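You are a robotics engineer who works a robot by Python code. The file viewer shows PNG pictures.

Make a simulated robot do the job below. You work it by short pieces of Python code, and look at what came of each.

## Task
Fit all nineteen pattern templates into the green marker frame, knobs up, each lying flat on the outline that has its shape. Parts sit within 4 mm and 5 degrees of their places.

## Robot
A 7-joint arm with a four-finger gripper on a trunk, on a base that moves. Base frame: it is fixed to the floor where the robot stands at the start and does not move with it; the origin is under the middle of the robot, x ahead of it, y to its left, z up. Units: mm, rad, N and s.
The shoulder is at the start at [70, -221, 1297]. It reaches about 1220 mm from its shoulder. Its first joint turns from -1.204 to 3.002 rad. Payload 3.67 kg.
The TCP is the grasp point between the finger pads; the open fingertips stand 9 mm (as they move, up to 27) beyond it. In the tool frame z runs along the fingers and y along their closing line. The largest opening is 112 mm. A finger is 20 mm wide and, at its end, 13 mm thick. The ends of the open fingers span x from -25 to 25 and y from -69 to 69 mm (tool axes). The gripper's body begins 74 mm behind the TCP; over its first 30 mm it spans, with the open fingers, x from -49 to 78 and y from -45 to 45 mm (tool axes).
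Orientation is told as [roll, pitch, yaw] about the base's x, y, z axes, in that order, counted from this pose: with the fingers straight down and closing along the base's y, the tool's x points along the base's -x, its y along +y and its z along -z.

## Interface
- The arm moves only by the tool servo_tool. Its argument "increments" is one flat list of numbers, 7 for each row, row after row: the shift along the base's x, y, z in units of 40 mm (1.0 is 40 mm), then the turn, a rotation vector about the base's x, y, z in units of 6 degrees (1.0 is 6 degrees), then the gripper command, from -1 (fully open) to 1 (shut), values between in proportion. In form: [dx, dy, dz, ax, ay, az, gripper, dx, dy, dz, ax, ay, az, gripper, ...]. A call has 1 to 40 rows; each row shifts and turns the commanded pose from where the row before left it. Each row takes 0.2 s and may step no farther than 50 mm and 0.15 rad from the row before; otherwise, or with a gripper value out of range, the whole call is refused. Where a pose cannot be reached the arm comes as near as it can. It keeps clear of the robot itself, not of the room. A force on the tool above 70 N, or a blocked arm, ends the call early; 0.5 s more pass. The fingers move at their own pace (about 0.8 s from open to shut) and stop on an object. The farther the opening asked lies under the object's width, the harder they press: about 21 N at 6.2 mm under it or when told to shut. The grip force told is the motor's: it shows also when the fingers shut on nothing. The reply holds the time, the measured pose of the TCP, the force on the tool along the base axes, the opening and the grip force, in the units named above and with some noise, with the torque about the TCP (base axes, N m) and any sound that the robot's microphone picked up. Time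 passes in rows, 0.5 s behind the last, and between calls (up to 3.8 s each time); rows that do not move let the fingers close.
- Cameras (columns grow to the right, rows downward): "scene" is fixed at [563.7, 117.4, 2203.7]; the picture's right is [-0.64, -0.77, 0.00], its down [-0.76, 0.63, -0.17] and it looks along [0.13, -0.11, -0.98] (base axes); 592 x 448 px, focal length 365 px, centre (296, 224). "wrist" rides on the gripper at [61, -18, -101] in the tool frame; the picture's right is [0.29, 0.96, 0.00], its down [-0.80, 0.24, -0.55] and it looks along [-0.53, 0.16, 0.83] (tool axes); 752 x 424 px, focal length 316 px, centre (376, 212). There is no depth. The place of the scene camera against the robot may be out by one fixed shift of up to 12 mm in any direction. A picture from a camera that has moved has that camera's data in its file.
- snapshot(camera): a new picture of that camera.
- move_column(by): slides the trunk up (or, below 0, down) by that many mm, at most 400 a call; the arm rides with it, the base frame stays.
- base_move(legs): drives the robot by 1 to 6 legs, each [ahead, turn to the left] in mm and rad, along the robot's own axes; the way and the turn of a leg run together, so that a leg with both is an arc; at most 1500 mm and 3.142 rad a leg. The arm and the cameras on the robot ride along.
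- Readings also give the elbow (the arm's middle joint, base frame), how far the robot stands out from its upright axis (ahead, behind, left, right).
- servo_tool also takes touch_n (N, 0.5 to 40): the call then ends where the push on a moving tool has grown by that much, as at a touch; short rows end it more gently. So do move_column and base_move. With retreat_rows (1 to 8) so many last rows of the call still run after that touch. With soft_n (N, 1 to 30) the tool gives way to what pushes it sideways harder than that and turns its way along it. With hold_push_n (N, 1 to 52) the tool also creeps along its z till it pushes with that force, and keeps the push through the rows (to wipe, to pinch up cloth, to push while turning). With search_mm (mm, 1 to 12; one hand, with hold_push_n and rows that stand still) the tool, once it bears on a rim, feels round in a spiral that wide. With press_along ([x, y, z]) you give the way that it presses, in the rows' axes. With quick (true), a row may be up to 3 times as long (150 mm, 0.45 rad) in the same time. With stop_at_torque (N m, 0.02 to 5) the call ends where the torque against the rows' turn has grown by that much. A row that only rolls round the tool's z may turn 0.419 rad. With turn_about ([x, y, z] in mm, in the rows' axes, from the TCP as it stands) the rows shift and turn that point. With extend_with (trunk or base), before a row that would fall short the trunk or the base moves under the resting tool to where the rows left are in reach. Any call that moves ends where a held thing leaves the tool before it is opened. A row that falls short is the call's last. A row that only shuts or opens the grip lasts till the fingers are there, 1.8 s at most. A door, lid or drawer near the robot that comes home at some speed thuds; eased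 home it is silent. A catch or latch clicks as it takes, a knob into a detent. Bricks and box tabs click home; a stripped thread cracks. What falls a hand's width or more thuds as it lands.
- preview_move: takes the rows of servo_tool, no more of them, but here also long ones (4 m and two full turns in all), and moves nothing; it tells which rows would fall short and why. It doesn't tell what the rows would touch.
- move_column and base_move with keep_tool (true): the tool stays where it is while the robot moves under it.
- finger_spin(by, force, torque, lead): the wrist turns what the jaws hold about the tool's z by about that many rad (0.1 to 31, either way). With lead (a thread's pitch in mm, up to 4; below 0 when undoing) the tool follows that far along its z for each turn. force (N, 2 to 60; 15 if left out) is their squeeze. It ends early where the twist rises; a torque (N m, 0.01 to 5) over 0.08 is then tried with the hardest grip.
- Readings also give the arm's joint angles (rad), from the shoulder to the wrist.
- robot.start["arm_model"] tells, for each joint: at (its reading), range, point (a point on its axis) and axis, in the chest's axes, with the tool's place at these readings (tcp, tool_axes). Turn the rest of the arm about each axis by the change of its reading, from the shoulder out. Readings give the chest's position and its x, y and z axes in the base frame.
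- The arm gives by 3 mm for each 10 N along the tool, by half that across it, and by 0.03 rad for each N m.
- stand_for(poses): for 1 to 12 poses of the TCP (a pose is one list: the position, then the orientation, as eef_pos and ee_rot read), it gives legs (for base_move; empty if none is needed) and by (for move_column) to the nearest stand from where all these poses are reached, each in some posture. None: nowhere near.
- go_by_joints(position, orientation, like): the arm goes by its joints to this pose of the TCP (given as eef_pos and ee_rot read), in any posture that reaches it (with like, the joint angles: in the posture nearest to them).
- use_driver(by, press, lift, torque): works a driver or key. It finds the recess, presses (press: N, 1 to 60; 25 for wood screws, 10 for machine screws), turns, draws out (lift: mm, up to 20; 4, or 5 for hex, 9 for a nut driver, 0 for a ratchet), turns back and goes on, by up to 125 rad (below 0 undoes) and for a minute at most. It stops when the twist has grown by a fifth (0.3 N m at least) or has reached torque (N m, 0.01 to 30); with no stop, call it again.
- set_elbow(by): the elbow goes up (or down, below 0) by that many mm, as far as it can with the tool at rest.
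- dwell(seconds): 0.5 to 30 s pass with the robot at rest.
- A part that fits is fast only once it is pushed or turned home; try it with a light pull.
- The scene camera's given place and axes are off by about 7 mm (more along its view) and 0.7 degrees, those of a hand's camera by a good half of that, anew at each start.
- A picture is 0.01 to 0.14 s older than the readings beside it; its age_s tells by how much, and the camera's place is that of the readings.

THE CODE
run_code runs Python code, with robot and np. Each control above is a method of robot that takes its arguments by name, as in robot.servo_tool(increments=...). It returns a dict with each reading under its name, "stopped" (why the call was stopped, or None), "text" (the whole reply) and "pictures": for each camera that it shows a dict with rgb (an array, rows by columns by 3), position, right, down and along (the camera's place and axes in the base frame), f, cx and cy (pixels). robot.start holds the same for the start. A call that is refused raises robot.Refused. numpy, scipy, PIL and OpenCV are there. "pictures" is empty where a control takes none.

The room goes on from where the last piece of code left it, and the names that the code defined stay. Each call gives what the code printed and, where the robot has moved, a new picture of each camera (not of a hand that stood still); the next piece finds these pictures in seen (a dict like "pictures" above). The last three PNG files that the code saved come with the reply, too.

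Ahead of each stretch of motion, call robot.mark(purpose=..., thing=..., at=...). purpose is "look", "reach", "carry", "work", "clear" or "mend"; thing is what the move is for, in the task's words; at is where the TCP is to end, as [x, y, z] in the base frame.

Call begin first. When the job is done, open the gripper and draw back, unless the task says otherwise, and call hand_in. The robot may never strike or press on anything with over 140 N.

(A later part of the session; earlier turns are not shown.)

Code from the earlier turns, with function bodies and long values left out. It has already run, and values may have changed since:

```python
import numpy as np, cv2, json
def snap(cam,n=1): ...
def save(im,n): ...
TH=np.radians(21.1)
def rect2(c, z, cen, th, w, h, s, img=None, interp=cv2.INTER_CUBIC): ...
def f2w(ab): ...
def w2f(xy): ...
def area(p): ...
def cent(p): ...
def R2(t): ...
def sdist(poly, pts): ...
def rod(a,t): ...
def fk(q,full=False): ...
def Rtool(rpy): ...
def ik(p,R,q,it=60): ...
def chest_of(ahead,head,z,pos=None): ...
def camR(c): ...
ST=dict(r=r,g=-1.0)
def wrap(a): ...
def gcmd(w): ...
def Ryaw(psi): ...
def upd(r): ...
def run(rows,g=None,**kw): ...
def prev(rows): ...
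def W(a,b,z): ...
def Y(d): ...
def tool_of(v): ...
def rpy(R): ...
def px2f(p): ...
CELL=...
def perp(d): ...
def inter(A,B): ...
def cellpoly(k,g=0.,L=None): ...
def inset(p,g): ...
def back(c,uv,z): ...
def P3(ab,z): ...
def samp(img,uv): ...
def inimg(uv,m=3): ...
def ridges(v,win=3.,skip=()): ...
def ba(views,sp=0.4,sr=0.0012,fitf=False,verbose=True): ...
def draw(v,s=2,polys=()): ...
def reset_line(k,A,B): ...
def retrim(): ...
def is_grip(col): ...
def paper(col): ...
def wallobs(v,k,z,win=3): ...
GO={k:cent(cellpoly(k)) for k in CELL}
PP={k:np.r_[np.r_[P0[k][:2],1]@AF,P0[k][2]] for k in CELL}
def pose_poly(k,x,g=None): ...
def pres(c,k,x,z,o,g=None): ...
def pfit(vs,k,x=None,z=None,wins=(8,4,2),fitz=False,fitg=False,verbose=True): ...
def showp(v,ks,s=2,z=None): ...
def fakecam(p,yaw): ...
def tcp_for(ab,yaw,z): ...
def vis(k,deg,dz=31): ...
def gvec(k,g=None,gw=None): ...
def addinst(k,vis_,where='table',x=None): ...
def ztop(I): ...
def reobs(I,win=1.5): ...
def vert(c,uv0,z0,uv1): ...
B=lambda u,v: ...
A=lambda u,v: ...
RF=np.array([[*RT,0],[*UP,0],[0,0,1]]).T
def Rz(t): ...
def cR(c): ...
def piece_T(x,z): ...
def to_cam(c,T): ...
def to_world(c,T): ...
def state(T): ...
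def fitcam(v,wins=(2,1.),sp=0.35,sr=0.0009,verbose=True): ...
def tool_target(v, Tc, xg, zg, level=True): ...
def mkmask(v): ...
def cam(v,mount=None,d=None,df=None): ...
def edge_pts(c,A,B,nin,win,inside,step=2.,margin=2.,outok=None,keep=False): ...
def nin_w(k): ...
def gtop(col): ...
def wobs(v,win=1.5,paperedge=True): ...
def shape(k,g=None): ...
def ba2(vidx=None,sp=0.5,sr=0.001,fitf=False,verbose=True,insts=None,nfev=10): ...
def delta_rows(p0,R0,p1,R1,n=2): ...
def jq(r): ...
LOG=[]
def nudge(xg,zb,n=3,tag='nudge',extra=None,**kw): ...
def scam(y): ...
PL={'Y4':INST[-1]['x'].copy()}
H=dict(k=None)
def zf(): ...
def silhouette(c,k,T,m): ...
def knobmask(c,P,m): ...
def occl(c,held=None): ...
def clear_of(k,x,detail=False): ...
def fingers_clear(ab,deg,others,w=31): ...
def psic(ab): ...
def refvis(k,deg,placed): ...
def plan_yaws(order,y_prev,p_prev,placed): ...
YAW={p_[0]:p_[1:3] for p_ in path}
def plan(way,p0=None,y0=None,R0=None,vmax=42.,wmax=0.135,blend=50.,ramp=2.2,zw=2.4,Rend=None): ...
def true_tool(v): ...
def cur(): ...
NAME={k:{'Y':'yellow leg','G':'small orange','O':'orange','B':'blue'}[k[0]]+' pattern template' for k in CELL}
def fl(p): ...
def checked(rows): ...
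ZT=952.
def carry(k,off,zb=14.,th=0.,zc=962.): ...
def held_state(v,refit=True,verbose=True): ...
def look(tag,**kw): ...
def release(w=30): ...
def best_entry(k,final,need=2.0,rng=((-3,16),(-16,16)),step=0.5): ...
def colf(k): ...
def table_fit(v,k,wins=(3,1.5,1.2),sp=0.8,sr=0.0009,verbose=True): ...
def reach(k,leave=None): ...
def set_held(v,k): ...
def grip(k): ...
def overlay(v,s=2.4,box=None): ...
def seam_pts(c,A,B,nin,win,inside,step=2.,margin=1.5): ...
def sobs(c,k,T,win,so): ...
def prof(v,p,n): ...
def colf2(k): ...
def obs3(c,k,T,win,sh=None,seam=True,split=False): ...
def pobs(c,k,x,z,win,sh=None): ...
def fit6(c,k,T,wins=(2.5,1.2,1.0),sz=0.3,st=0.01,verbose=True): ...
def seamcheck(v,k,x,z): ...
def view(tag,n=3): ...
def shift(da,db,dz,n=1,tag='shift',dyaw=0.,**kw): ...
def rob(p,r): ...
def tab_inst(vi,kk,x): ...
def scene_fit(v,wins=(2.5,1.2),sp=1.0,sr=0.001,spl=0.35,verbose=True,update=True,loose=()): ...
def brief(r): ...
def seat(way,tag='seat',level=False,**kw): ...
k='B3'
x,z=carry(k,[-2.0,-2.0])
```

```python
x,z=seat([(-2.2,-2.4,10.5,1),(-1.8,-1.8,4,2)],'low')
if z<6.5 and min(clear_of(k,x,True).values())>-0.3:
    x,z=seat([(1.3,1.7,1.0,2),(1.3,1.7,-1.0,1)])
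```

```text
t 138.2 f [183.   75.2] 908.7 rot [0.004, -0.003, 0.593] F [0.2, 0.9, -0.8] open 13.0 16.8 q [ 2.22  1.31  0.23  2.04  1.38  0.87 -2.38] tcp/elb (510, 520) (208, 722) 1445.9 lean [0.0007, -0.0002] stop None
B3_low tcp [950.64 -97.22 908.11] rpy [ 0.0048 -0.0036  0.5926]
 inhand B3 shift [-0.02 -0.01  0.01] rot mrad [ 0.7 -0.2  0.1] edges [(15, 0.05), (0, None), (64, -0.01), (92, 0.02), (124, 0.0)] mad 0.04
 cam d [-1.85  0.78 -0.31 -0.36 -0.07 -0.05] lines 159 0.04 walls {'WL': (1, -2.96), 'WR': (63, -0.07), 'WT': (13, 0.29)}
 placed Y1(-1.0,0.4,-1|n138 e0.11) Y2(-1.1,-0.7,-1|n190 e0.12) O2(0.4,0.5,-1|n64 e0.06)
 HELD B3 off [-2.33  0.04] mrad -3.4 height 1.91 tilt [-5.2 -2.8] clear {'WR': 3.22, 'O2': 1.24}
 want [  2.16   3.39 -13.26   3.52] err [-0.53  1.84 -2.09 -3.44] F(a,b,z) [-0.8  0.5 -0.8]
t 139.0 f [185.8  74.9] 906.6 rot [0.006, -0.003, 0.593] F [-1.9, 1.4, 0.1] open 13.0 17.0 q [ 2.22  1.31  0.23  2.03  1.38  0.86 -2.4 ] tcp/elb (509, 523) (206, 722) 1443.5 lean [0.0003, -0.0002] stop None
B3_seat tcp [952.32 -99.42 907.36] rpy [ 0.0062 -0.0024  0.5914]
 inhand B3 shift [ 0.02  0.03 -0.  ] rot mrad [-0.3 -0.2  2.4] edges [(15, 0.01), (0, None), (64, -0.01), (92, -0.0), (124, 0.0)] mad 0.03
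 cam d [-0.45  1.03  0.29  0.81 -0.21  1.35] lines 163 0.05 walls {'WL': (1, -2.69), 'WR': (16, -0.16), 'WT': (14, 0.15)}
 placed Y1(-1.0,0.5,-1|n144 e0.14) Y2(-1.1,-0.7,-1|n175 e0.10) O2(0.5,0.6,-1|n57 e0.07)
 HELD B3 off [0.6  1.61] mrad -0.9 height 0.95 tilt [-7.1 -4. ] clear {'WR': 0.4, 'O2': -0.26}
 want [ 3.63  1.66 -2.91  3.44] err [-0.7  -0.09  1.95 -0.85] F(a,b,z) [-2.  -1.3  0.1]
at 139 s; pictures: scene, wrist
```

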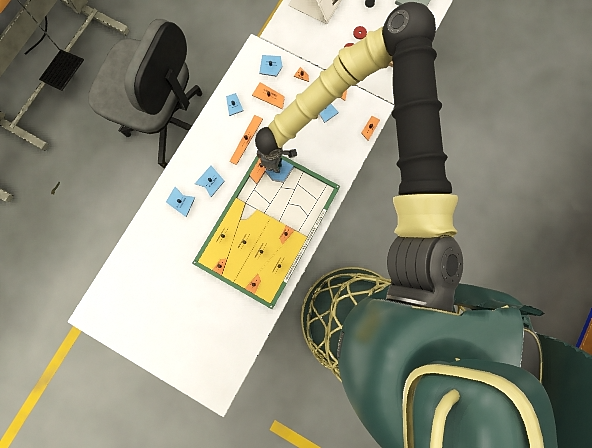

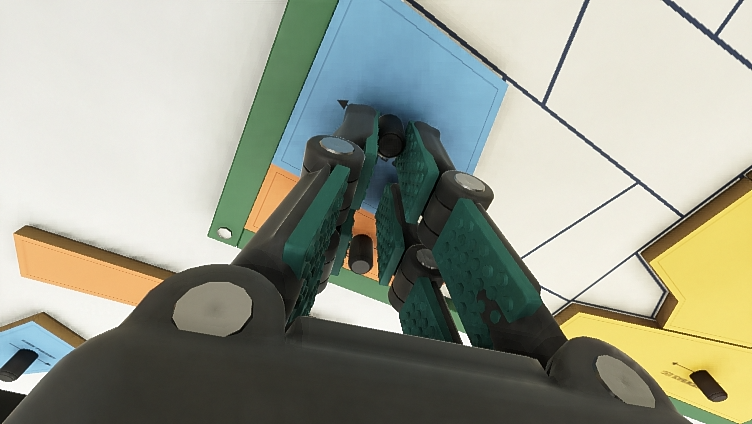

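```python
def release(w=30,dz=0.):
    k=H['k']; p,_=cur(); robot.mark(purpose="clear",thing=NAME[k],at=fl(np.r_[p[:2],ZT]))
    PL[k]=H['x'].copy(); H['k']=None
    if dz: return run(np.array([[0,0,dz/40,0,0,0],[0]*6,[0]*6],float),g=[ST['g'],ST['g'],gcmd(w)])
    return run(np.zeros((1,6)),g=gcmd(w))
release(dz=-1.3)
p,_=cur(); rows,Q=plan([(np.r_[p[:2],1000],ST['yaw'])]); checked(rows); r=run(rows)
v=view('B3_left'); scene_fit(v)
print(w2f(r['robot x, y, heading'][:2]),np.degrees(r['robot x, y, heading'][2]-TH))
```

```text
t 139.9 f [188.   76.1] 903.8 rot [0.0, -0.003, 0.6] F [-0.3, 0.0, 0.7] open 30.3 0.1 q [ 2.22  1.31  0.22  2.03  1.38  0.86 -2.4 ] tcp/elb (510, 525) (208, 719) 1444.6 lean [0.001, -0.0007] stop None
    ['mean force: [-1.05, 1.35, 0.73]']
t 141.7 f [186.1  74.3] 999.3 rot [0.001, -0.004, 0.601] F [0.5, 0.5, 0.0] open 30.3 0.1 q [ 2.62  1.54  0.14  2.12  1.39  1.24 -2.49] tcp/elb (509, 523) (111, 742) 1386.4 lean [0.0005, -0.0005] stop None
B3_left tcp [ 953.04 -100.54  998.6 ] rpy [ 0.001  -0.0062  0.6012]
 cam d [-0.64  0.86  0.29 -1.77 -0.71 -0.68] lines 183 0.05 walls {'WL': (18, -1.1), 'WR': (37, 0.33), 'WT': (51, 0.35)}
 placed Y1(-1.1,0.5,-2|n190 e0.19) G1(-0.2,0.9,-11|n44 e0.27) Y3(-0.3,-1.0,2|n234 e0.07) Y2(-1.0,-0.7,-1|n320 e0.07) G3(-1.2,-0.8,10|n40 e0.13) O2(0.7,0.8,0|n88 e0.14) B3(0.7,1.5,-0|n279 e0.11)
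[-167.37601488 -564.59957461] 16.8298060376605
at 142 s; pictures: scene, wrist
```

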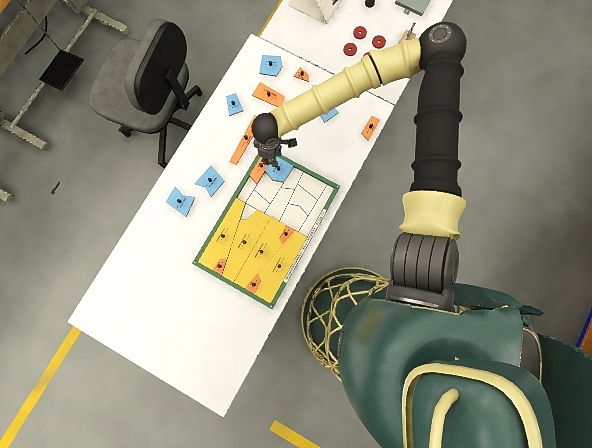

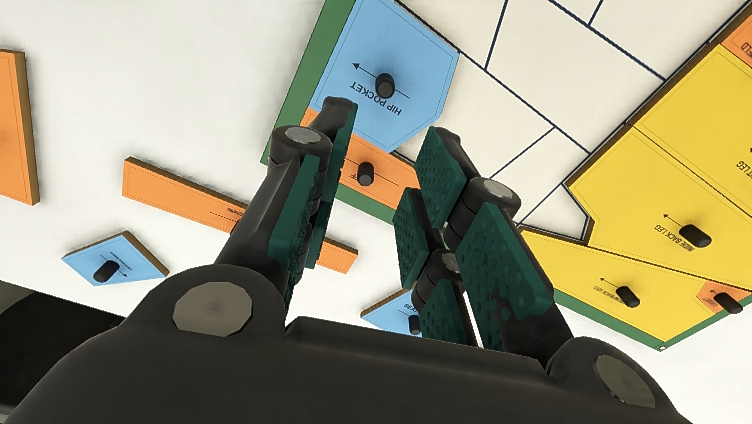

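```python
robot.mark(purpose="reach",thing="pattern templates on the far right",at=fl(W(557,60,1000)))
r=robot.base_move(legs=[[0,1.40],[-298,0],[0,-1.52]]); ST['yaw']-=0.12; upd(r); brief(r)
print(r['robot x, y, heading'],w2f(r['robot x, y, heading'][:2]),np.degrees(r['robot x, y, heading'][2]-TH))
v=view('stand2')
save(showp(v,[kk for kk in CELL if kk not in PL],2),'a.png')
```

```text
t 151.1 f [581.2  36.6] 1000.2 rot [0.004, 0.001, 0.44] F [-0.6, 0.3, 0.6] open 30.3 0.0 q [ 2.62  1.53  0.14  2.11  1.4   1.23 -2.5 ] tcp/elb (512, 519) (116, 735) 1389.4 lean [-0.0001, -0.0003] stop None
[360.9, -271.1, 0.499] [ 132.93797205 -539.10213836] 7.490593977028078
stand2 tcp [1057.13 -482.38 1000.27] rpy [ 3.000e-03 -2.000e-04  4.405e-01]
at 151 s; pictures: scene, wrist, a.png
```

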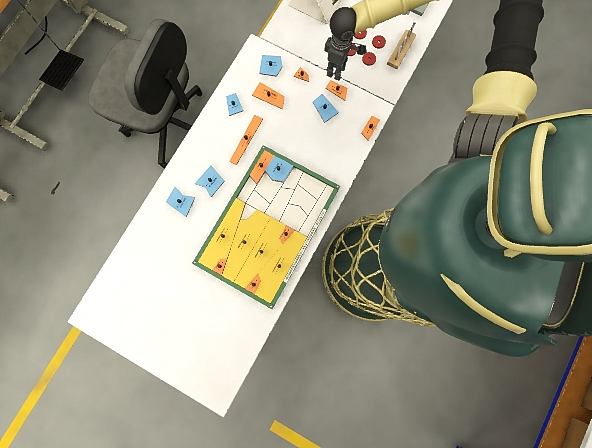

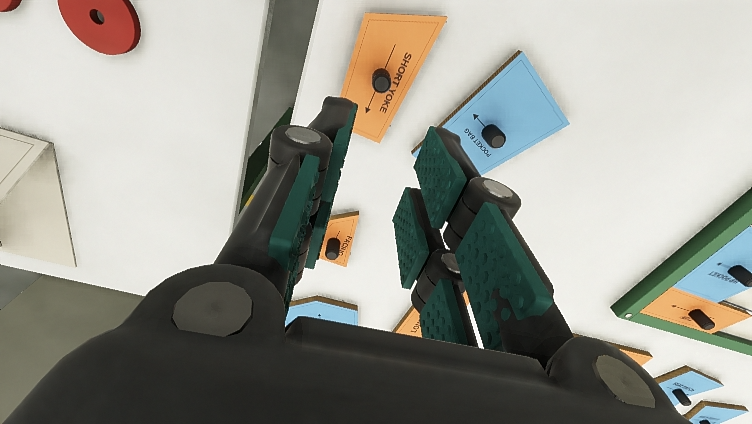

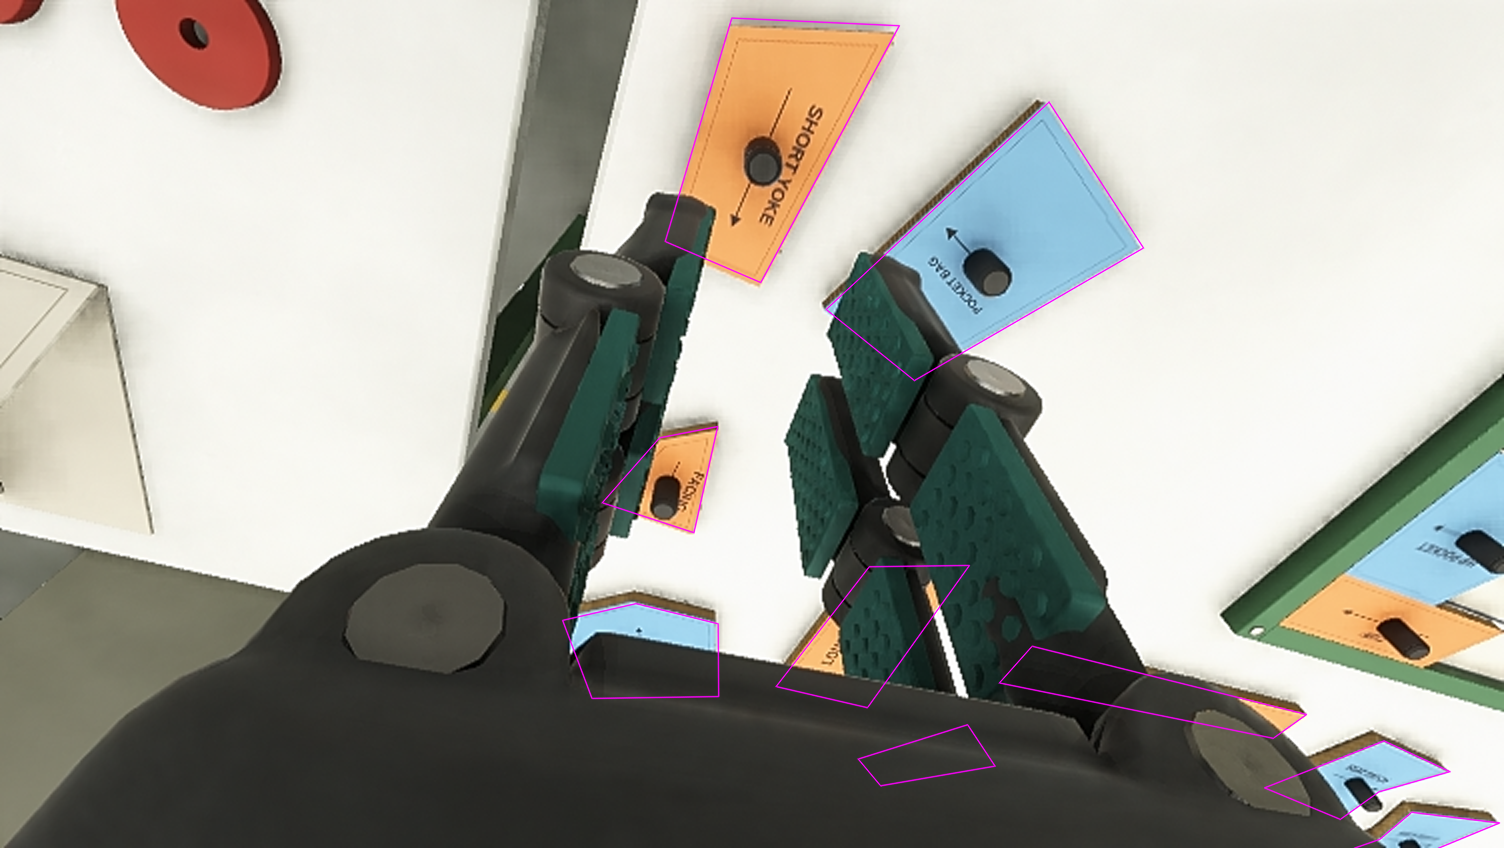

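```python
chest=np.array(ST['r']['chest position']); Rch=np.array(ST['r']['chest axes']).T
ORDER=['G2','O1','B2','B1','O4','O3','O5','B4','B5','B6']
_q=ST['r']['joint angles']
def psic(ab):
    p=Rch.T@(P3(ab,930)-chest); q=np.array([1.85,0.9,0.65,2.1,1.35,0.9,0.]); p0,R0_=fk(q); best=np.degrees(rpy(Rch@R0_)[2]-TH)
    for t in np.linspace(0,1,12)[1:]:
        q,e=ik(p0+(p-p0)*t,Rch.T@Ryaw(Y(best)),q); best+=np.degrees(q[6]); q[6]=0
    return best,e,q
PSC={}
for kk in ORDER:
    a,b=psic(PP[kk][:2]),psic(GO[kk]); PSC[kk]=(a[0],b[0]); print(kk,rob(f2w(PP[kk][:2]),ST['r']),'pick c',round(a[0]),round(a[1],3),a[2].round(2),'place c',round(b[0]),round(b[1],3),b[2].round(2))
ycur=np.degrees(ST['yaw']-TH); print(ycur,ycur+np.degrees(_q[6]))
cst,path=plan_yaws(ORDER,ycur,np.array([581,36]),list(PL))
for p_ in path: print(p_)
YAW.update({p_[0]:p_[1:3] for p_ in path})
```

```text
G2 (644, 528) pick c -143 0.0 [1.95 1.16 0.59 1.77 1.61 0.92 0.  ] place c -85 0.0 [1.68 0.28 0.95 1.83 1.52 0.98 0.  ]
O1 (322, 420) pick c -128 0.0 [2.09 1.86 0.44 2.48 0.97 1.32 0.  ] place c -93 0.0 [1.71 0.4  0.91 1.83 1.55 0.95 0.  ]
B2 (806, 1) pick c -111 0.0 [1.65 0.3  0.96 1.44 1.75 1.   0.  ] place c -85 0.0 [1.73 0.49 0.86 2.01 1.42 0.94 0.  ]
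B1 (846, 315) pick c -137 0.0 [1.7  0.66 0.85 1.39 1.82 0.97 0.  ] place c -84 0.0 [1.7  0.37 0.92 1.93 1.47 0.96 0.  ]
O4 (491, 519) pick c -137 0.0 [2.16 1.51 0.43 2.09 1.31 1.08 0.  ] place c -80 0.0 [1.75 0.63 0.8  2.21 1.26 0.95 0.  ]
O3 (734, 398) pick c -134 0.0 [1.82 0.89 0.72 1.68 1.69 0.91 0.  ] place c -74 0.0 [1.7  0.43 0.89 2.11 1.33 0.98 0.  ]
O5 (746, 204) pick c -116 0.0 [1.75 0.63 0.82 1.71 1.65 0.92 0.  ] place c -57 0.0 [1.62 0.47 0.88 2.38 1.08 1.09 0.  ]
B4 (777, 519) pick c -152 0.0 [1.78 0.95 0.74 1.44 1.82 0.94 0.  ] place c -63 0.0 [1.66 0.37 0.92 2.21 1.24 1.03 0.  ]
B5 (880, -114) pick c -119 0.0 [1.55 0.05 1.04 1.03 1.84 1.11 0.  ] place c -66 0.0 [1.69 0.52 0.85 2.29 1.17 1.02 0.  ]
B6 (511, 428) pick c -121 0.0 [2.03 1.27 0.48 2.15 1.31 0.96 0.  ] place c -70 0.0 [1.72 0.66 0.78 2.35 1.12 1.01 0.  ]
4.137005642550232 -138.98785158112943
('G2', -51, -137, 0.46, 0.24, 74)
('O1', -38, -217, 0.27, 0.19, 31)
('B2', -195, -7, 0.21, 0.18, 22)
('B1', -5, -147, 0.26, 0.18, 14)
('O4', -130, -217, 0.24, 0.2, 37)
('O3', -268, -177, 0.22, 0.24, 49)
('O5', -184, -7, 0.17, 0.2, 84)
('B4', -115, -47, 0.3, 0.23, 17)
('B5', -123, 53, 0.23, 0.16, 17)
('B6', 11, 33, 0.23, 0.22, 15)
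at 151 s; pictures: none, as the robot has not moved
```

```python
k='G2'; ent,cl=best_entry(k,(-1,0.),need=2.6,rng=((2,14),(-3,3))); print(ent,cl)
reach(k); save(showp(ST['v'],[k],2),'a.png'); grip(k); x,z=carry(k,ent)
```

```text
[ 6.  -0.5] 2.69554058643521
t 154.1 f [586.9 177.7] 902.2 rot [0.0, -0.001, -0.525] F [0.0, 0.7, -0.2] open 30.3 0.0 q [ 1.99  1.05  0.41  1.71  1.72  0.77 -1.65] tcp/elb (651, 543) (336, 663) 1466.4 lean [0.0006, -0.0006] stop None
G2_down tcp [1191.94 -435.62  900.87] rpy [ 0.001   0.0007 -0.5218]
 cam d [-0.03  0.98 -0.08 -0.07  0.21  0.08] G2(-0.1,0.9,-15|n173 e0.05) O3(1.1,-0.6,1|n178 e0.05) B4(2.3,-1.5,1|n166 e0.07)
   G2 edges [(62, 0.01), (36, -0.01), (42, 0.04), (33, -0.01)]
 knob in tool [15.2  1.4 33.1]
t 154.9 f [586.2 177.6] 899.8 rot [0.0, 0.001, -0.525] F [-0.5, 0.0, -0.6] open 12.7 16.6 q [ 1.99  1.05  0.41  1.71  1.72  0.76 -1.65] tcp/elb (651, 542) (336, 663) 1466.4 lean [0.0006, -0.0006] stop None
    ['mean force: [0.13, 0.03, 0.22]']
G2_grip tcp [1193.83 -435.69  901.56] rpy [ 0.0008  0.0008 -0.5211]
 cam d [-0.16  0.58  0.22  0.14 -0.09  0.02] G2(1.3,-0.6,2|n103 e0.04) O3(0.5,0.1,1|n177 e0.06) B4(0.3,0.3,1|n179 e0.06)
   G2 edges [(61, -0.0), (37, 0.02), (5, 0.03), (0, None)]
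t 159.7 f [ 8.6 66.1] 920.1 rot [-0.005, -0.002, -2.009] F [0.5, 0.3, 0.5] open 12.7 16.1 q [1.84 0.16 0.72 1.87 1.64 0.73 0.93] tcp/elb (616, -44) (576, 276) 1496.4 lean [0.0004, -0.0002] stop None
G2_over tcp [879.42  62.74 920.89] rpy [-0.0043 -0.0044 -2.0107]
 inhand G2 shift [0.02 0.02 0.01] rot mrad [-0.2  0.2  2. ] edges [(63, 0.01), (37, 0.02), (4, 0.67), (0, None)] mad 0.05
 cam d [-0.38  0.54  0.32  1.03 -0.96 -0.15] lines 14 0.06 walls {'WT': (98, 0.02), 'WB': (5, -0.57)}
 placed Y4(-0.7,-0.7,-1|n219 e0.09) Y1(-0.8,0.5,-2|n218 e0.04) Y3(-0.2,-1.0,2|n407 e0.08) Y2(-0.8,-0.7,-1|n257 e0.05) G3(-1.1,-0.7,4|n142 e0.13) O2(0.6,0.5,-1|n114 e0.08)
 HELD G2 off [ 5.38 -2.66] mrad 1.3 height 13.92 tilt [-1.  -6.4] clear {'Y1': 4.87, 'Y2': 0.42}
at 160 s; pictures: scene, wrist, a.png
```

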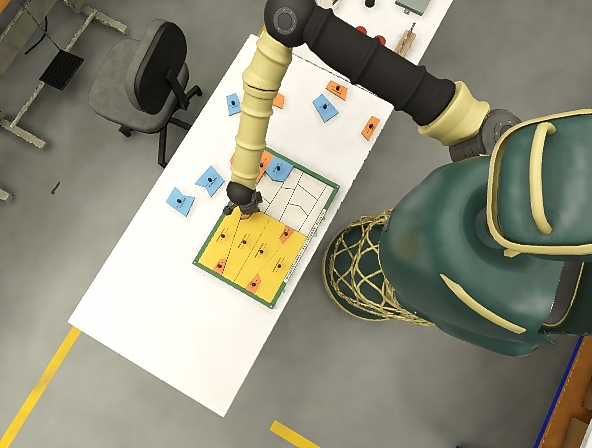

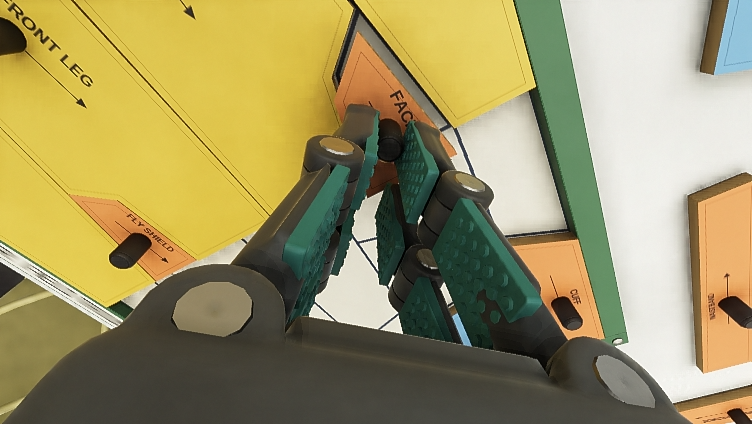

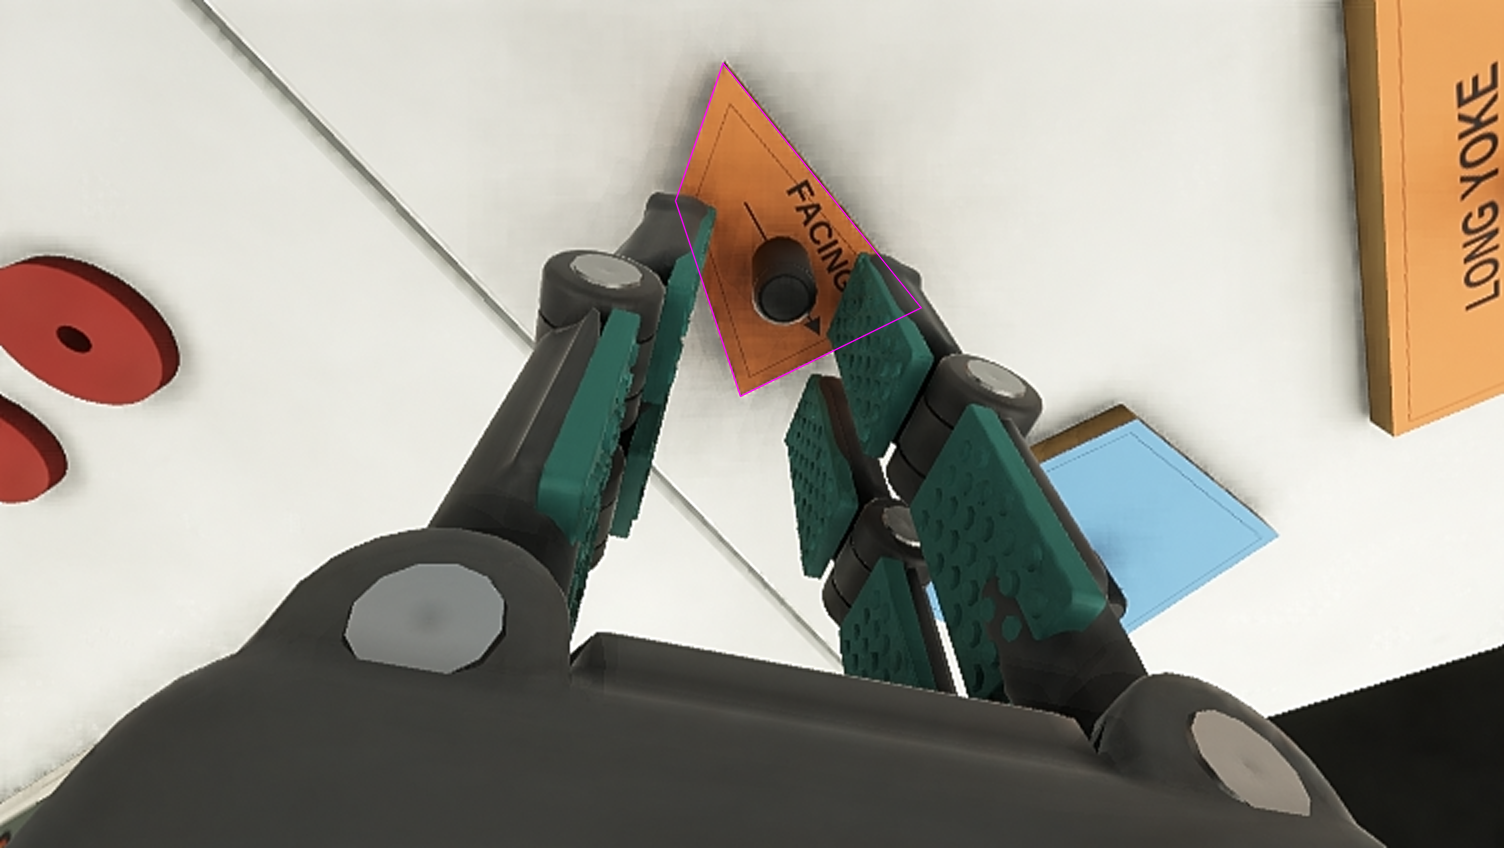

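```python
x,z=seat([(7,-0.3,11.5,1),(7,-0.3,4,2)],'low')
if z<6.5 and min(clear_of(k,x,True).values())>-0.3:
    x,z=seat([(-1.6,0.0,0.8,3),(-1.6,0.0,-1.4,1)])
```

```text
t 160.5 f [10.8 69. ] 912.2 rot [-0.005, -0.002, -2.009] F [1.0, 0.3, -0.7] open 12.7 16.5 q [1.83 0.16 0.71 1.86 1.64 0.73 0.92] tcp/elb (618, -41) (576, 277) 1491.7 lean [0.0003, 0.0] stop None
G2_low tcp [883.33  62.13 912.51] rpy [-0.0035 -0.0029 -2.0096]
 inhand G2 shift [-0.05  0.01  0.01] rot mrad [-0.2  0.1 -2.3] edges [(63, 0.01), (37, 0.02), (5, 0.08), (0, None)] mad 0.05
 cam d [-0.25  0.31 -0.18  0.52 -0.23 -1.66] lines 4 0.03 walls {'WT': (97, -0.01), 'WB': (5, 0.19)}
 placed Y4(-0.9,-0.6,-1|n195 e0.07) Y1(-0.7,0.5,-2|n185 e0.05) Y3(-0.2,-1.0,2|n399 e0.07) Y2(-0.7,-0.7,-1|n297 e0.05) G3(-1.1,-0.7,4|n148 e0.15) O2(0.6,0.4,-1|n103 e0.09)
 HELD G2 off [7.73 0.53] mrad -1.3 height 5.34 tilt [-1.3 -5.8] clear {'Y1': 2.35, 'Y2': 4.13}
 want [ 1.62  2.36 -9.92 -1.33] err [ 0.73  0.83  1.34 -1.31] F(a,b,z) [ 0.1  1.  -0.7]
t 161.7 f [ 0.4 68.3] 906.8 rot [-0.003, -0.001, -2.009] F [0.9, -0.8, 4.7] open 12.7 17.0 q [1.82 0.14 0.72 1.85 1.63 0.73 0.93] tcp/elb (619, -52) (583, 267) 1483.2 lean [0.0002, -0.0005] stop None
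G2_seat tcp [879.21  69.74 906.5 ] rpy [-0.0027 -0.0024 -2.0099]
 inhand G2 shift [ 0.09 -0.04  0.01] rot mrad [-0.3  0.3 -0.6] edges [(63, 0.0), (37, -0.01), (4, 0.11), (0, None)] mad 0.05
 cam d [-0.6  -0.04 -0.07  0.87 -0.53 -1.1 ] lines 5 0.08 walls {'WT': (96, 0.01)}
 placed Y4(-0.9,-0.6,-2|n166 e0.06) Y1(-0.7,0.5,-1|n211 e0.04) Y3(-0.2,-1.0,1|n356 e0.06) Y2(-0.7,-0.8,-1|n279 e0.05) G3(-1.1,-0.7,3|n113 e0.15) O2(0.6,0.5,-1|n90 e0.06)
 HELD G2 off [-1.65 -0.68] mrad -1.7 height -0.17 tilt [-1.6 -4.7] clear {'Y1': 1.49, 'Y2': 0.06}
 want [-9.33 -0.53 -6.74  1.31] err [-0.05 -0.68  1.23 -1.66] F(a,b,z) [1.1 0.6 4.7]
at 162 s; pictures: scene, wrist
```

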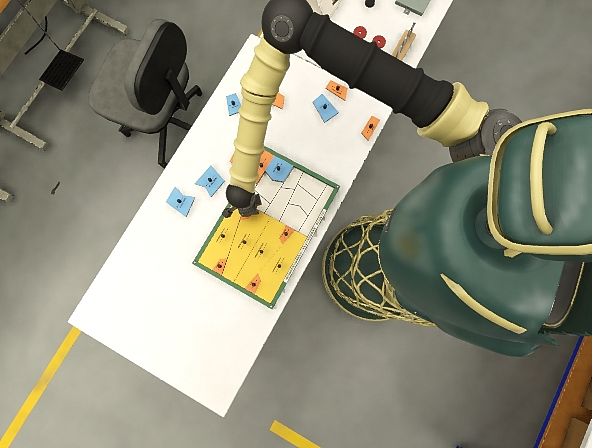

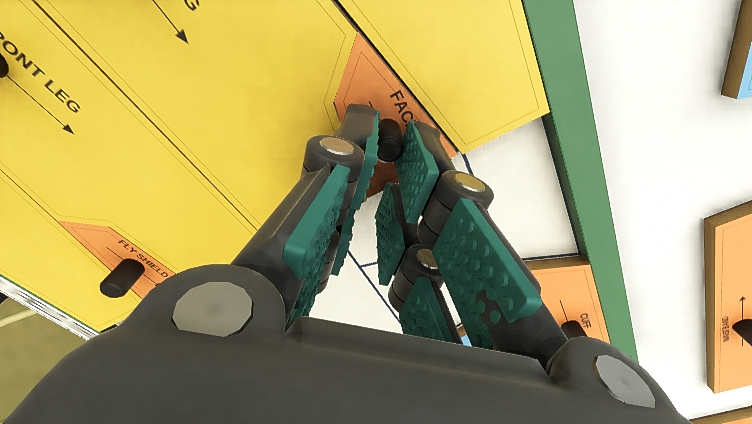

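```python
release()
from scipy.optimize import minimize
def centre(k,x0=(0,0),cap=2.5,th=False):
    def f(y):
        c=np.array(list(clear_of(k,np.r_[GO[k]+y[:2],0],True).values())+[6.]); return np.log(np.exp(-4*np.minimum(c,cap+1)).sum())/4+0.004*(y[:2]**2).sum()
    s=minimize(f,np.array(x0,float),method='Nelder-Mead',options=dict(xatol=0.03,fatol=1e-3,initial_simplex=np.array([x0,np.add(x0,[1,0]),np.add(x0,[0,1])],float)))
    return s.x,clear_of(k,np.r_[GO[k]+s.x,0],True)
k='O1'; ent,cl=centre(k); print(ent,cl)
reach(k); save(showp(ST['v'],[k],2),'a.png'); grip(k); x,z=carry(k,ent,zb=15)
```

```text
t 162.6 f [ 0.6 68.6] 906.5 rot [-0.005, -0.002, -2.009] F [-0.4, -0.7, 0.2] open 30.1 0.0 q [1.82 0.14 0.72 1.85 1.64 0.73 0.93] tcp/elb (619, -51) (584, 270) 1484.0 lean [0.0003, -0.0001] stop None
    ['mean force: [-0.07, -0.09, 0.25]']
[-0.16511345 -0.3889122 ] {'WT': 1.42, 'Y1': 1.2, 'O2': 1.15, 'G2': 3.35}
t 167.8 f [ 517.4 -153. ] 897.9 rot [0.006, 0.003, -0.299] F [0.5, -0.1, -0.1] open 30.1 0.1 q [ 2.21  0.79 -0.3   2.41  0.4   0.43 -0.39] tcp/elb (332, 431) (378, 596) 1569.1 lean [0.0005, -0.0003] stop None
O1_down tcp [ 858.63 -490.02  899.02] rpy [ 0.0071  0.0035 -0.2976]
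 cam d [ 0.36  0.06  0.66 -0.01 -0.03 -0.01] O1(-0.3,-1.3,2|n227 e0.05)
   O1 edges [(110, 0.01), (0, None), (50, -0.05), (67, 0.0)]
 knob in tool [16.6 -0.6 30.6]
t 168.5 f [ 517.8 -153.3] 898.4 rot [0.006, 0.003, -0.299] F [-0.7, 0.4, 0.3] open 13.3 15.8 q [ 2.21  0.79 -0.3   2.41  0.4   0.43 -0.39] tcp/elb (332, 431) (380, 596) 1570.6 lean [0.0004, -0.0005] stop None
    ['mean force: [0.22, -0.23, 0.29]']
O1_grip tcp [ 858.38 -491.44  899.58] rpy [ 0.0064  0.0039 -0.2987]
 cam d [ 0.06  0.08  0.04 -0.03  0.05  0.  ] O1(0.2,-0.3,-3|n258 e0.05)
   O1 edges [(147, 0.01), (27, -0.02), (17, -0.05), (67, -0.01)]
t 174.9 f [ 50.8 111.9] 919.6 rot [0.002, 0.002, 2.861] F [-0.4, 0.2, -0.1] open 13.3 16.3 q [1.78 0.3  0.78 1.83 1.61 0.82 2.22] tcp/elb (656, 3) (571, 345) 1465.6 lean [0.0004, -0.0002] stop None
O1_over tcp [937.02  39.99 918.68] rpy [1.8000e-03 2.5000e-03 2.8608e+00]
 inhand O1 shift [ 0.   -0.02 -0.  ] rot mrad [-1.2 -0.1 -0.2] edges [(149, 0.0), (27, 0.0), (17, -0.05), (60, 0.02)] mad 0.05
 cam d [-0.73  0.15 -0.17 -0.18  0.61 -0.85] lines 126 0.07 walls {'WL': (6, -0.02), 'WR': (57, -0.12), 'WT': (97, -0.05), 'WB': (6, 0.42)}
 placed Y1(-0.7,0.4,-1|n374 e0.06) G1(-0.2,0.9,-11|n80 e0.17) Y2(-0.7,-0.7,-2|n41 e0.11) O2(0.6,0.6,-0|n260 e0.10) B3(0.8,1.4,0|n317 e0.07)
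 HELD O1 off [-2.59  1.19] mrad 2.6 height 14.08 tilt [-4.5 -0.3] clear {'WT': -0.29, 'Y1': -1.26, 'O2': 3.98, 'G2': 3.97}
at 175 s; pictures: scene, wrist, a.png
```

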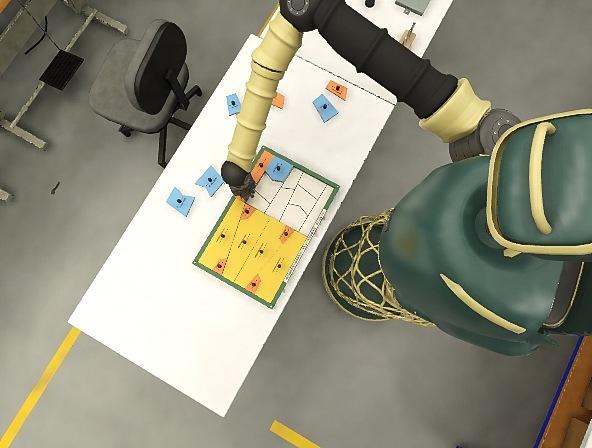

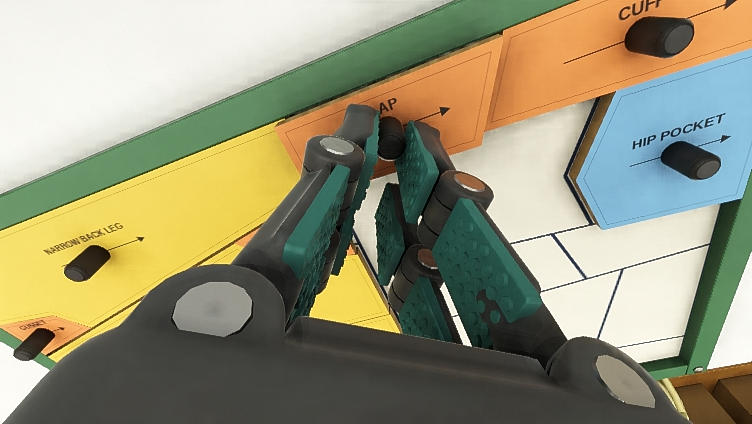

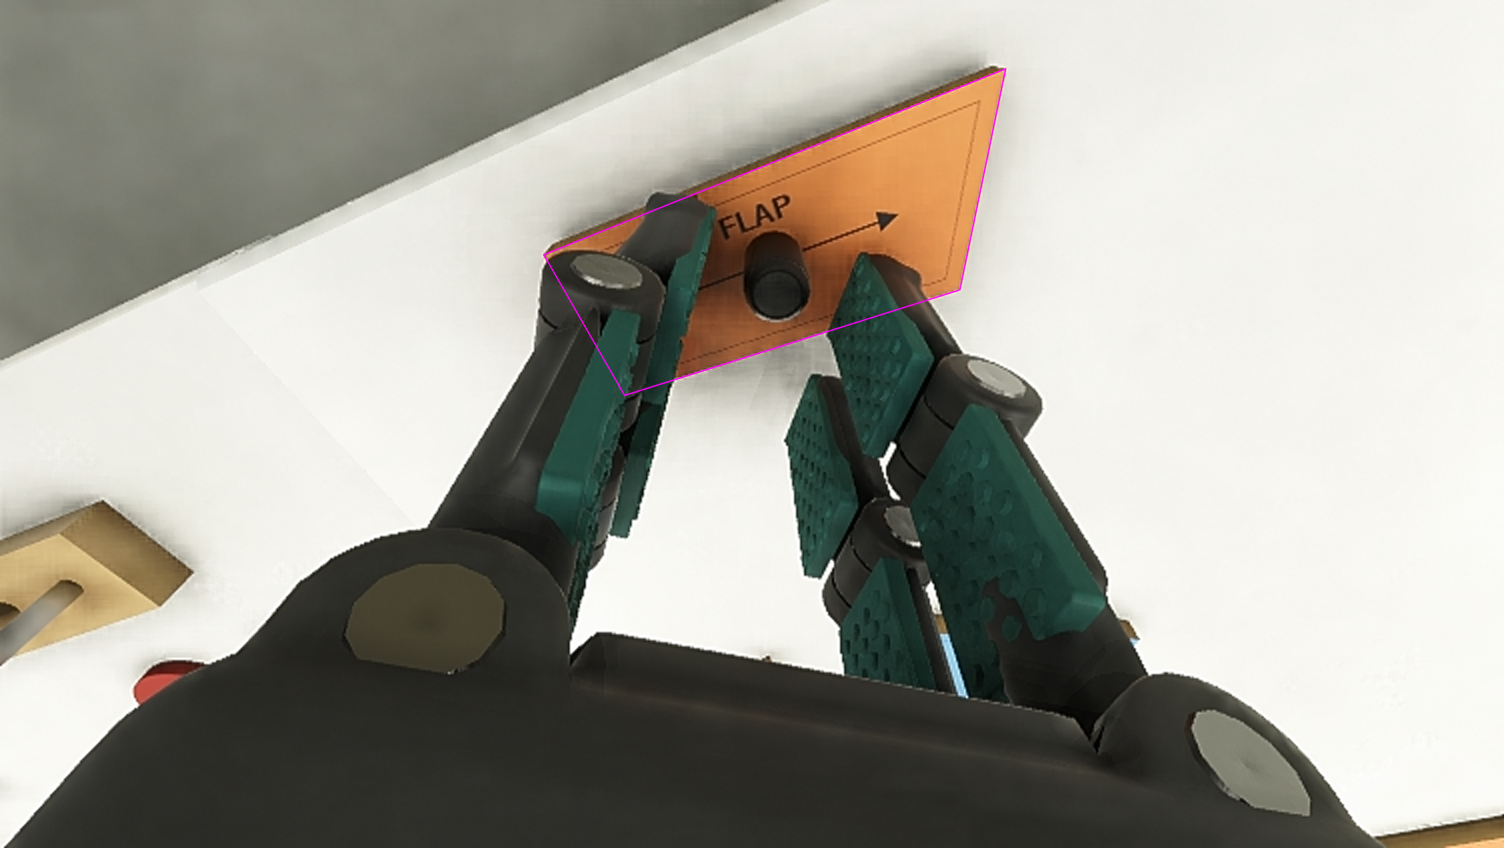

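```python
ent,cl=centre(k); print(ent,cl)
x,z=seat([(*ent,10.8,2)],'rim')
```

```text
[-0.16511345 -0.3889122 ] {'WT': 1.42, 'Y1': 1.21, 'O2': 1.16, 'G2': 3.35}
t 175.6 f [ 54.8 109.2] 916.0 rot [0.002, 0.002, 2.861] F [0.4, -1.1, 0.2] open 13.3 15.9 q [1.78 0.3  0.77 1.84 1.6  0.82 2.22] tcp/elb (652, 7) (572, 347) 1467.8 lean [0.0003, -0.0001] stop None
O1_rim tcp [936.96  35.96 918.79] rpy [1.8000e-03 7.0000e-04 2.8619e+00]
 inhand O1 shift [-0.   -0.   -0.01] rot mrad [-0.8 -0.2  0.2] edges [(149, 0.01), (26, -0.02), (17, -0.06), (61, 0.01)] mad 0.05
 cam d [-0.91  0.36 -0.34 -0.06 -0.57 -1.77] lines 121 0.06 walls {'WL': (4, -0.15), 'WR': (59, -0.12), 'WT': (162, -0.03), 'WB': (5, 0.41)}
 placed Y1(-0.6,0.3,-2|n404 e0.07) G1(-0.2,0.8,-11|n69 e0.17) Y2(-0.6,-0.8,-2|n76 e0.08) O2(0.7,0.5,1|n234 e0.13) B3(0.7,1.4,-1|n337 e0.06) G2(-1.7,-0.7,-1|n18 e0.05)
 HELD O1 off [ 1.01 -1.16] mrad 3.0 height 11.78 tilt [-5.1 -1.3] clear {'WT': 2.03, 'Y1': 2.3, 'O2': -0.09, 'G2': 3.84}
 want [ 2.43 -1.58 -3.28 -2.61] err [ 1.17 -0.77  0.98  2.96] F(a,b,z) [ 1.2 -0.   0.2]
at 176 s; pictures: scene, wrist
```

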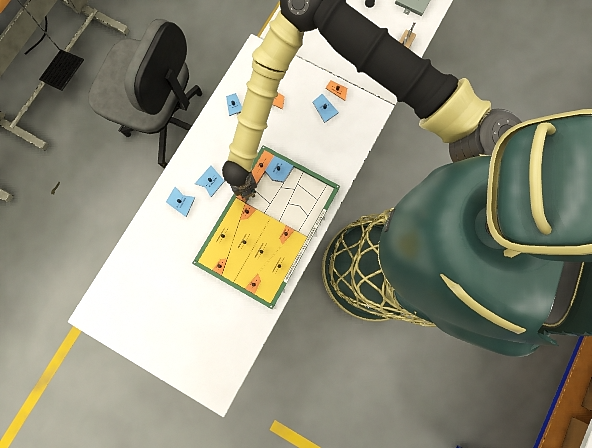

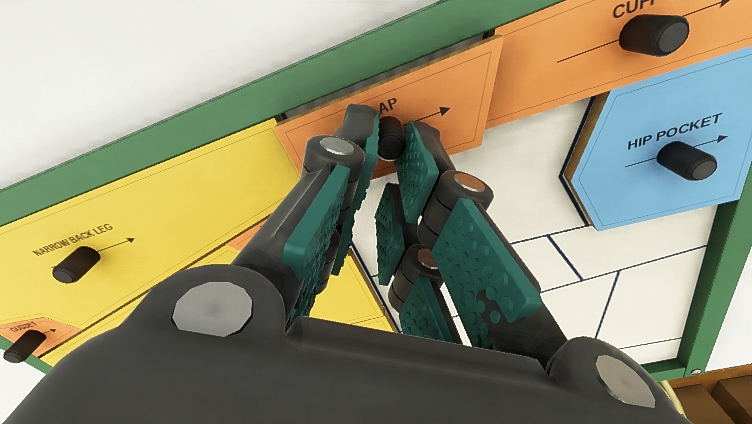

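```python
x,z=seat([(-0.1,-0.6,9.8,1,0.003),(-0.1,-0.6,4.5,2,0.003)],'low')
```

```text
t 176.7 f [ 51.6 110.6] 910.2 rot [0.004, 0.002, 2.861] F [1.2, -0.8, -0.7] open 13.3 16.0 q [1.77 0.3  0.78 1.83 1.59 0.82 2.22] tcp/elb (654, 4) (574, 345) 1460.6 lean [0.0004, 0.0001] stop None
O1_low tcp [935.75  37.56 910.73] rpy [3.0000e-03 2.0000e-03 2.8611e+00]
 inhand O1 shift [-0.01  0.02 -0.01] rot mrad [-1.2 -0.1  0.2] edges [(149, 0.02), (26, -0.01), (17, -0.07), (61, -0.0)] mad 0.05
 cam d [-0.75 -0.26 -0.04  0.38 -0.23 -1.03] lines 126 0.06 walls {'WR': (44, -0.26), 'WT': (95, -0.02), 'WB': (6, 0.47)}
 placed Y1(-0.7,0.4,-1|n369 e0.06) G1(-0.3,0.7,-9|n59 e0.24) Y2(-0.7,-0.7,-2|n22 e0.07) O2(0.6,0.6,0|n269 e0.09) B3(0.7,1.4,-1|n309 e0.08)
 HELD O1 off [-1.03 -0.58] mrad 3.1 height 5.38 tilt [-3.8 -2.3] clear {'WT': 1.45, 'Y1': 0.35, 'O2': 1.85, 'G2': 2.63}
 want [-1.11  0.56 -7.28  0.04] err [-0.93  0.02  0.88  0.08] F(a,b,z) [ 1.2  0.8 -0.7]
at 177 s; pictures: scene, wrist
```

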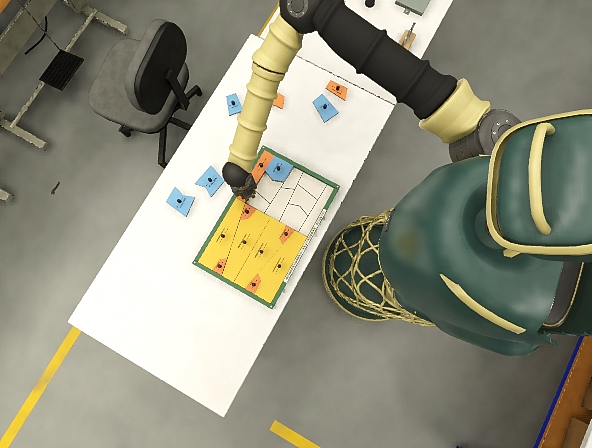

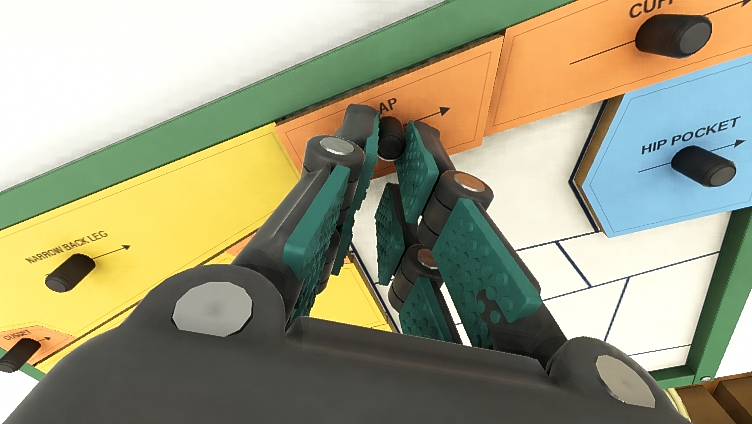

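```python
x,z=seat([(-0.6,0.7,1.0,2),(-0.6,0.7,-1.6,1)])
```

```text
t 177.5 f [ 52.4 112. ] 904.5 rot [0.003, 0.003, 2.849] F [-0.8, -0.4, 3.3] open 13.3 15.9 q [1.76 0.3  0.78 1.82 1.59 0.82 2.23] tcp/elb (655, 5) (572, 346) 1455.5 lean [0.0002, -0.0002] stop None
O1_seat tcp [937.27  37.89 905.88] rpy [1.2000e-03 8.0000e-04 2.8514e+00]
 inhand O1 shift [ 0.03 -0.06  0.06] rot mrad [1.4 1.2 4. ] edges [(149, 0.02), (26, 0.05), (17, -0.05), (63, 0.03)] mad 0.05
 cam d [-0.94 -0.48 -0.2  -0.78 -1.05 -0.97] lines 125 0.06 walls {'WR': (36, -0.27), 'WT': (95, -0.04), 'WB': (6, 0.41)}
 placed Y1(-0.7,0.4,-1|n326 e0.06) G1(-0.3,0.6,-8|n33 e0.37) O2(0.7,0.6,1|n275 e0.10) B3(0.8,1.4,-1|n302 e0.07)
 HELD O1 off [-0.11  0.53] mrad -2.6 height -0.09 tilt [-5.8 -0.5] clear {'WT': 0.38, 'Y1': 1.3, 'O2': 1.35, 'G2': 4.22}
 want [ 0.43  1.28 -6.98 -3.08] err [ 0.49 -0.17  1.51 -2.6 ] F(a,b,z) [ 0.1 -0.9  3.3]
at 178 s; pictures: scene, wrist
```

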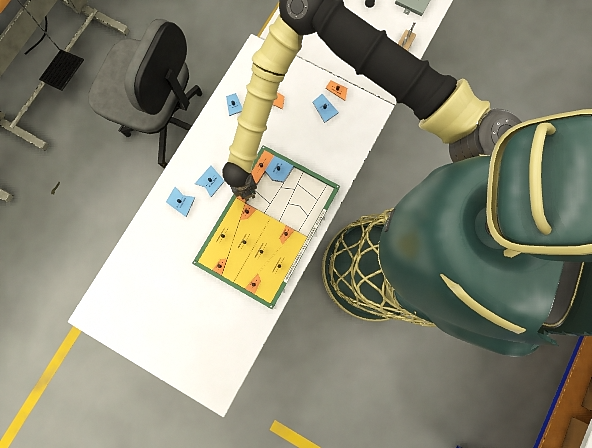

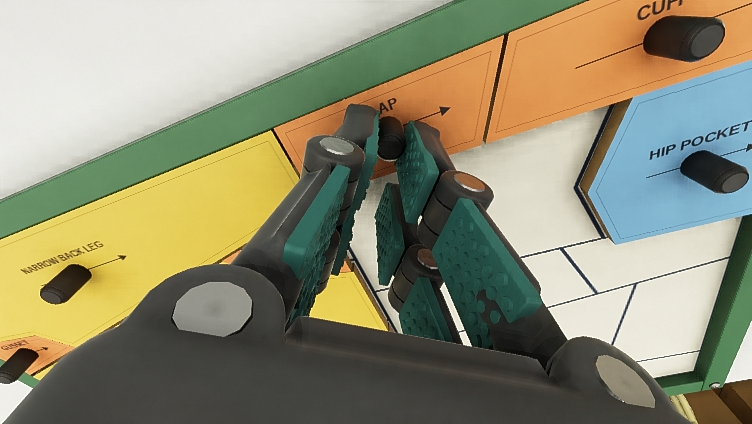

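```python
release()
k='B2'; ent,cl=best_entry(k,(1.4,1.2),need=2.6,rng=((-5,1),(-4,1))); print(ent,cl)
reach(k); grip(k); x,z=carry(k,ent)
```

```text
t 178.1 f [ 53.  111.4] 902.1 rot [0.003, 0.003, 2.849] F [0.0, 0.6, 0.2] open 30.0 0.1 q [1.76 0.3  0.78 1.82 1.59 0.82 2.23] tcp/elb (655, 5) (569, 346) 1456.2 lean [0.0003, -0.0001] stop None
    ['mean force: [-0.22, -0.05, 1.11]']
[-3.  -1.5] 2.7763446304613693
t 180.6 f [ 27.7 246. ] 901.6 rot [0.002, -0.002, -3.032] F [-0.3, 0.3, -0.6] open 30.0 0.1 q [1.66 0.26 0.88 1.45 1.77 0.92 1.48] tcp/elb (791, -1) (582, 325) 1407.6 lean [0.0003, 0.0] stop None
B2_down tcp [1053.84  109.37  902.19] rpy [ 1.4000e-03 -2.7000e-03 -3.0309e+00]
 cam d [ 0.21  0.11 -0.27  0.24 -0.03 -0.04] B2(-0.2,0.1,1|n331 e0.06) B5(1.0,-1.0,-4|n173 e0.05) O5(-0.7,0.1,5|n262 e0.09)
   B2 edges [(40, -0.05), (65, -0.02), (147, -0.02), (76, -0.01), (3, -0.0)]
 knob in tool [15.4 -2.4 33. ]
t 181.1 f [ 27.9 246.2] 901.4 rot [0.002, -0.002, -3.032] F [0.6, 0.1, 0.0] open 12.7 16.8 q [1.66 0.26 0.88 1.45 1.78 0.92 1.48] tcp/elb (792, -1) (582, 323) 1405.2 lean [0.0003, -0.0001] stop None
    ['mean force: [-0.23, 0.37, 0.03]']
B2_grip tcp [1054.01  109.2   902.  ] rpy [ 1.0000e-03 -2.9000e-03 -3.0309e+00]
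 cam d [ 0.07  0.4  -0.37  0.3  -0.14  0.01] B2(2.0,-0.7,2|n361 e0.06) B5(-0.3,0.0,0|n173 e0.05) O5(-0.4,-0.0,-1|n263 e0.11)
   B2 edges [(1, -0.11), (82, -0.0), (152, -0.01), (79, -0.04), (47, 0.02)]
t 187.8 f [105.8  73.3] 922.1 rot [0.004, 0.002, 0.239] F [0.2, 0.5, -0.7] open 12.7 16.7 q [ 1.74  0.46  0.84  1.97  1.44  0.9  -1.38] tcp/elb (610, 52) (551, 425) 1440.1 lean [0.0003, -0.0002] stop None
B2_over tcp [922.14 -25.44 922.91] rpy [0.0039 0.001  0.2388]
 inhand B2 shift [-0.01 -0.06  0.03] rot mrad [0.4 2.4 0.7] edges [(1, 0.08), (83, -0.02), (152, -0.0), (79, 0.0), (47, 0.02)] mad 0.05
 cam d [-1.02  0.57 -0.22  0.6   0.15 -0.17] lines 10 0.06 walls {'WR': (62, 0.0), 'WT': (71, 0.23)}
 placed Y1(-0.7,0.5,-1|n291 e0.13) Y3(-0.2,-0.9,1|n22 e0.04) Y2(-0.7,-0.7,-1|n339 e0.05) O2(0.8,0.7,-1|n186 e0.13) B3(0.8,1.6,-1|n351 e0.05) G2(-1.9,-0.6,-3|n175 e0.08)
 HELD B2 off [-5.59 -1.63] mrad -0.0 height 14.98 tilt [-6.7 -2.8] clear {'O2': 3.3, 'B3': 5.28, 'O1': 2.98}
at 188 s; pictures: scene, wrist
```

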